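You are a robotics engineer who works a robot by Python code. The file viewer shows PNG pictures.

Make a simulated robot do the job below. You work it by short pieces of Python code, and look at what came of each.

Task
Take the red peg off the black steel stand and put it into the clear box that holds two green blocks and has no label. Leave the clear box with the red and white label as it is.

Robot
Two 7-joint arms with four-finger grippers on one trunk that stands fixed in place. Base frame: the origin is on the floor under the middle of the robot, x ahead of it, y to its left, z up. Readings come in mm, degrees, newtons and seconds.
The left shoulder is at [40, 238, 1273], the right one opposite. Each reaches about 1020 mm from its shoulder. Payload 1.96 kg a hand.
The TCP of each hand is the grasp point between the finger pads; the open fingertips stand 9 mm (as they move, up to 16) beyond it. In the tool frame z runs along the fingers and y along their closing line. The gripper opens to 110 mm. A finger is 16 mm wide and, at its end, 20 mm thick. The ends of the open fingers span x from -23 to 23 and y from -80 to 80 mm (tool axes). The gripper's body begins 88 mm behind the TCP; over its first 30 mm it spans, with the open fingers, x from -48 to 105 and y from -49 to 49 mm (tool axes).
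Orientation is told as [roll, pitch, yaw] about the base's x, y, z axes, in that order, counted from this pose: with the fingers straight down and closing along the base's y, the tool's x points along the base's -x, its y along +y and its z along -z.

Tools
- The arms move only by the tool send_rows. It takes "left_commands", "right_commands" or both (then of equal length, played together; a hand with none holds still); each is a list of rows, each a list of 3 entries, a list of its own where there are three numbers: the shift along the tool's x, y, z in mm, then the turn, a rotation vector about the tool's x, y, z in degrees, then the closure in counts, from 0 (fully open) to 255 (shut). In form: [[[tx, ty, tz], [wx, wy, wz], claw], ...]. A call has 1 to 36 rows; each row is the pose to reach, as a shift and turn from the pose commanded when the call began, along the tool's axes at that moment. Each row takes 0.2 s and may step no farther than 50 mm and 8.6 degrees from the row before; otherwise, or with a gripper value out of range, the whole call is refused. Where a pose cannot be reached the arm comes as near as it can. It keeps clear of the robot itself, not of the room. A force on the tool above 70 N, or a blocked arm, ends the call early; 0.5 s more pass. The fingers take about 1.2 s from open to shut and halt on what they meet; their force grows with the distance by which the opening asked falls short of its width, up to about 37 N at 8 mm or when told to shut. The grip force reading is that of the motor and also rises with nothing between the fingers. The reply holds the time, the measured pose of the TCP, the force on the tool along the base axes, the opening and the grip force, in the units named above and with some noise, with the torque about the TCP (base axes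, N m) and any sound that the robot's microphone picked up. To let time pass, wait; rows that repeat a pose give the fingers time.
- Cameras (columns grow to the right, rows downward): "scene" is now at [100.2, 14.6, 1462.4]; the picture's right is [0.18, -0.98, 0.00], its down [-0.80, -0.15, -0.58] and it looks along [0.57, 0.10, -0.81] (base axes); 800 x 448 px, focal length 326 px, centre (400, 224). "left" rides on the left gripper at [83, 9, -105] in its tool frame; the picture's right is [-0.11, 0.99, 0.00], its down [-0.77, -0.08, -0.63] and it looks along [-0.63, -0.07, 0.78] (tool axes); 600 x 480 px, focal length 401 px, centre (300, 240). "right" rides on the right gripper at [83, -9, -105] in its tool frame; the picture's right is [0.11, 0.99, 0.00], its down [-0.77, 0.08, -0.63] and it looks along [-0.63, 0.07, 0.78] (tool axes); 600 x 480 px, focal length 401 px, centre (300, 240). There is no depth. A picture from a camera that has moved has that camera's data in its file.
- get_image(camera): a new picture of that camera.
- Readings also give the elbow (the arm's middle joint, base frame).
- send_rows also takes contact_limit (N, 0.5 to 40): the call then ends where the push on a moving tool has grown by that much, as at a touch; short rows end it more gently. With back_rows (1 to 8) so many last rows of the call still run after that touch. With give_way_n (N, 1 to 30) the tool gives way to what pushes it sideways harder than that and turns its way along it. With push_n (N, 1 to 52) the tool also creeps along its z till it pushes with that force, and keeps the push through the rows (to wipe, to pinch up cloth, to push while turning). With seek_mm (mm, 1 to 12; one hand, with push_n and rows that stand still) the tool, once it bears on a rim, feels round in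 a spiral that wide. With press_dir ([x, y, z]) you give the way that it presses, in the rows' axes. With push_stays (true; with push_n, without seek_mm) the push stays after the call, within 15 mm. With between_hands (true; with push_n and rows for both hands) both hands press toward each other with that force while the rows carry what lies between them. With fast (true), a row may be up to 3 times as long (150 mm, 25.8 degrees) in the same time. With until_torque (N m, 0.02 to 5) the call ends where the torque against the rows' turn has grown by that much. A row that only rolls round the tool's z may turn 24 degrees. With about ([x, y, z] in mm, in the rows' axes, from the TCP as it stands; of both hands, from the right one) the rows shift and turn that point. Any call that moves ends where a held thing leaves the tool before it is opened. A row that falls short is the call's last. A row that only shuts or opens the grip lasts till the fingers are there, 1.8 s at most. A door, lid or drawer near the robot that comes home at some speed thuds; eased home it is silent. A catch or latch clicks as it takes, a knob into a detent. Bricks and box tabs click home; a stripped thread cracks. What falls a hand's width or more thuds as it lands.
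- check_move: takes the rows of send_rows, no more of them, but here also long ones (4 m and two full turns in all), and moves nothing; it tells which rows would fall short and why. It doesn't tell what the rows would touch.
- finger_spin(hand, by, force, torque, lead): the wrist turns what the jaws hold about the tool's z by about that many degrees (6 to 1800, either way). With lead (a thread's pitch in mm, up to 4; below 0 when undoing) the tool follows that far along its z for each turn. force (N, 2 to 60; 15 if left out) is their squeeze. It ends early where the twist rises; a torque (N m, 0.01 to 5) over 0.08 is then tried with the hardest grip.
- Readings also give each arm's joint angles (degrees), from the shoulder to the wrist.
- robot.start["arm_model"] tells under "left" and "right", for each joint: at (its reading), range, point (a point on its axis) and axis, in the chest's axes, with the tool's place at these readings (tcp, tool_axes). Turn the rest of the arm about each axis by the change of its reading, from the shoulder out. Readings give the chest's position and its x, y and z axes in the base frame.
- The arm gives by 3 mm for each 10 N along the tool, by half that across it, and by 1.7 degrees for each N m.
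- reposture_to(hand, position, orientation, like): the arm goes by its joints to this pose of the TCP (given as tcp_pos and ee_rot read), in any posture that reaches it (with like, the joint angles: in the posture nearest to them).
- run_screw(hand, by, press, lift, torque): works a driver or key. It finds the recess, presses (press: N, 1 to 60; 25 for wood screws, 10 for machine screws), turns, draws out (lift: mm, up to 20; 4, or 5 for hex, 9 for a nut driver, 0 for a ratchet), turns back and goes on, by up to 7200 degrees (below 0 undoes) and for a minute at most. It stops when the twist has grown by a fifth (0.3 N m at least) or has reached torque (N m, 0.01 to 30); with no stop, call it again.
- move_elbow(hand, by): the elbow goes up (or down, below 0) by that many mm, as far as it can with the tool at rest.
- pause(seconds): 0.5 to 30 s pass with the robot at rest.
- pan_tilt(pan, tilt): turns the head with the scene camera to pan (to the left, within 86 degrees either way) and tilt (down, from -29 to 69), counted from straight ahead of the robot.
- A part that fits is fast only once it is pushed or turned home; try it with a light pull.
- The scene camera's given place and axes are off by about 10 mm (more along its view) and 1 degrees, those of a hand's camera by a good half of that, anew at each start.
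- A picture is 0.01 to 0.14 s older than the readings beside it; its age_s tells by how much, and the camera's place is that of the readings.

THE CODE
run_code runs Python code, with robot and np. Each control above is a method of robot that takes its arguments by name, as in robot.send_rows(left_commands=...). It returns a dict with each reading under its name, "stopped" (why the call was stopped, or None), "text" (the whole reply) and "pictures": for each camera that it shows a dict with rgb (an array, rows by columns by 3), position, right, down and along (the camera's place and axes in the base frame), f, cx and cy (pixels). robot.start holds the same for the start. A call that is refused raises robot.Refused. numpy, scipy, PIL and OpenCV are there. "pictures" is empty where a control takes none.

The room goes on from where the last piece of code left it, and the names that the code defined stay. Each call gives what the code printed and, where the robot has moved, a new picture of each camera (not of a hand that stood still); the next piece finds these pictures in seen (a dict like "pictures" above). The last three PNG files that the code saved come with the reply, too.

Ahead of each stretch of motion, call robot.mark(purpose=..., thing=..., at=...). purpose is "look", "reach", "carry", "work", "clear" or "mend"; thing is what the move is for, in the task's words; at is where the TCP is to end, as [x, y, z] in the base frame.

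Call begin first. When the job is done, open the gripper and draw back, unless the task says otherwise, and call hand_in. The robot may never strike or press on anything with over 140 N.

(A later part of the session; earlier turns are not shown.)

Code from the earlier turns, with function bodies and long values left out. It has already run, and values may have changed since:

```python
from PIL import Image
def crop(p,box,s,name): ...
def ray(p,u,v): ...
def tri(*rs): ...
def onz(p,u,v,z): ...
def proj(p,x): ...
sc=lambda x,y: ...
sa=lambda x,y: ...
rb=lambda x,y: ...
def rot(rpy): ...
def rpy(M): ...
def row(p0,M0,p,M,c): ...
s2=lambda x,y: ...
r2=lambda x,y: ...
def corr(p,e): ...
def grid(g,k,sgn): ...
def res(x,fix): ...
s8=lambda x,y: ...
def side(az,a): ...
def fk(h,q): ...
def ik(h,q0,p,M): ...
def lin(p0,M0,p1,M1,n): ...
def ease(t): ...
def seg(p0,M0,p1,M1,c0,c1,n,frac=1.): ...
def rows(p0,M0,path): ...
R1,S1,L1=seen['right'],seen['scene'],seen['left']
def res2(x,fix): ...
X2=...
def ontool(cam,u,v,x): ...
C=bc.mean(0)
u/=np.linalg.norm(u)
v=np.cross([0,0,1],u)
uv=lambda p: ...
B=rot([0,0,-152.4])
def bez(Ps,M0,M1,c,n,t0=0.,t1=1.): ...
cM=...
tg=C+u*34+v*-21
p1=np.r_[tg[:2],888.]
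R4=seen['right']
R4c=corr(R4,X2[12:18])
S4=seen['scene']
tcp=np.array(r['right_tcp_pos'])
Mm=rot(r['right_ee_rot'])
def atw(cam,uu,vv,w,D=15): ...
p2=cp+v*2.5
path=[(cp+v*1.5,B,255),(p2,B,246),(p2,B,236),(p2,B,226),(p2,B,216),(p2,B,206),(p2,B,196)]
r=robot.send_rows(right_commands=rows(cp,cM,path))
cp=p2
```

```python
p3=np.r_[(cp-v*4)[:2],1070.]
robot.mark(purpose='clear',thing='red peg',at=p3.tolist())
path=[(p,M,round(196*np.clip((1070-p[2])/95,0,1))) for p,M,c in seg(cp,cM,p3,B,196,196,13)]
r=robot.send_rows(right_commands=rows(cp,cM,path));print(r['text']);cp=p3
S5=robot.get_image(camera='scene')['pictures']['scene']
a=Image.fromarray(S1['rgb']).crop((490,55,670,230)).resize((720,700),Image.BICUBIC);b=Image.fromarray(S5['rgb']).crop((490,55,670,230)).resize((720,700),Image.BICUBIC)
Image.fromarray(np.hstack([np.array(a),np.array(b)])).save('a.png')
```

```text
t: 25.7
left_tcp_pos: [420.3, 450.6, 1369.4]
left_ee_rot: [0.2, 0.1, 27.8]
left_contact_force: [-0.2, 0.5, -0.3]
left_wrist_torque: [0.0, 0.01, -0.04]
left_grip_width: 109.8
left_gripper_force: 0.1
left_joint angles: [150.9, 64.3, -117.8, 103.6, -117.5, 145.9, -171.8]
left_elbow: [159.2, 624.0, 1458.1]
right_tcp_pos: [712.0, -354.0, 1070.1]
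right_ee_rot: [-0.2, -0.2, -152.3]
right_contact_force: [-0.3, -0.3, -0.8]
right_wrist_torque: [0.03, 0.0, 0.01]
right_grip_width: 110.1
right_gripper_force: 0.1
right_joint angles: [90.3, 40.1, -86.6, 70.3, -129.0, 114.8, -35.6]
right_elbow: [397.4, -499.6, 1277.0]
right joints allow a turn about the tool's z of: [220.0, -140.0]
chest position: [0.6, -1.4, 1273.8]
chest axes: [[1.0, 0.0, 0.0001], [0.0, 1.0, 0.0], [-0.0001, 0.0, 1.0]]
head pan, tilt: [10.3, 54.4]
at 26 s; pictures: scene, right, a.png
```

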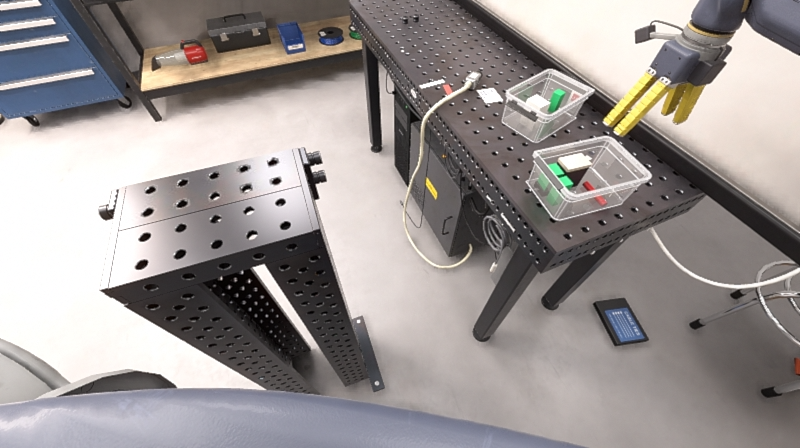

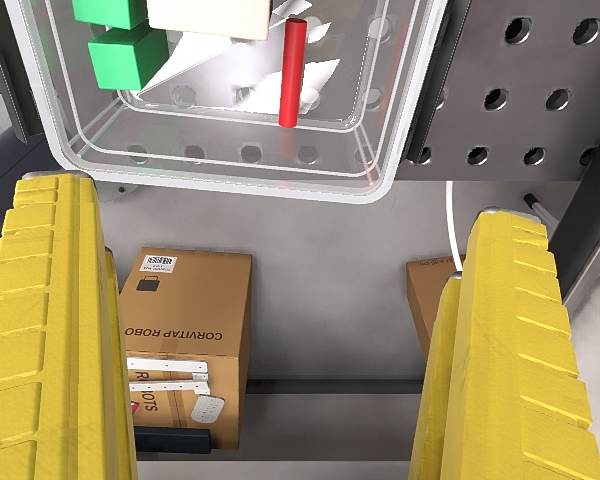

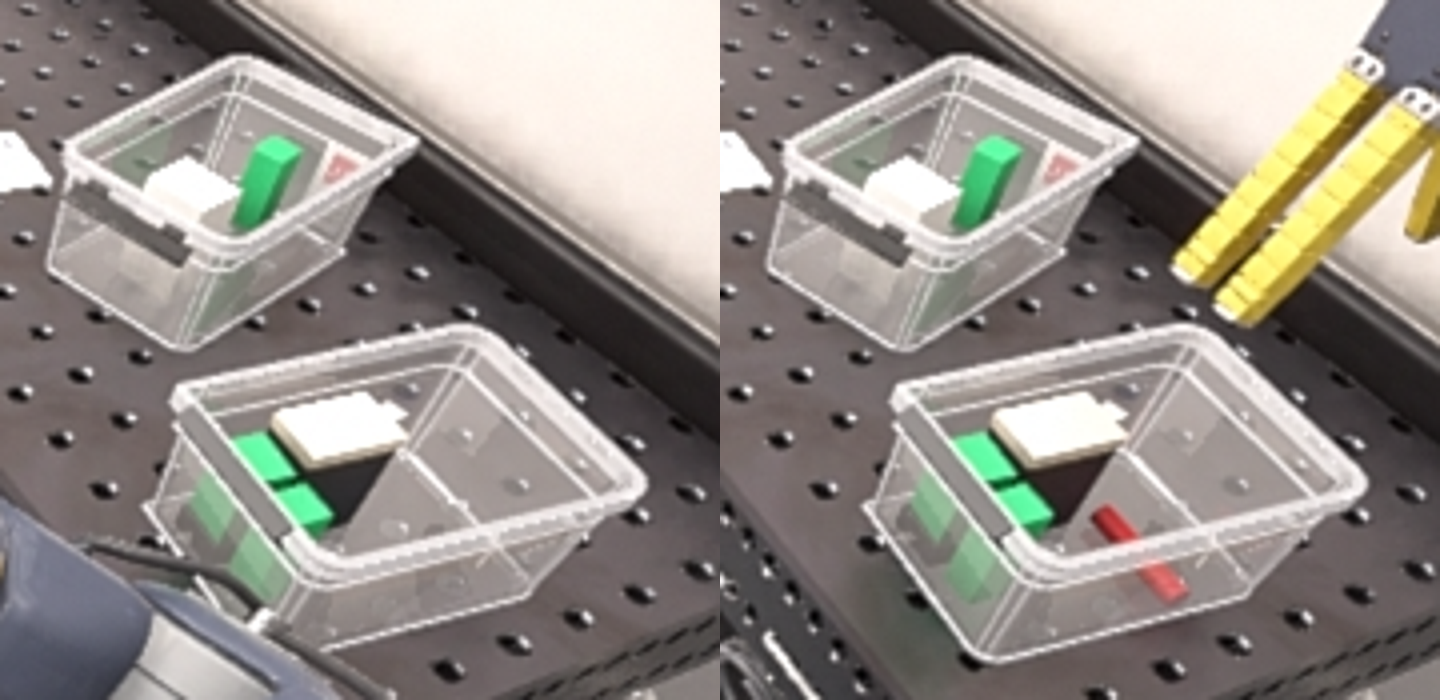

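Request:
hand_in()

```text
Handed in.
```

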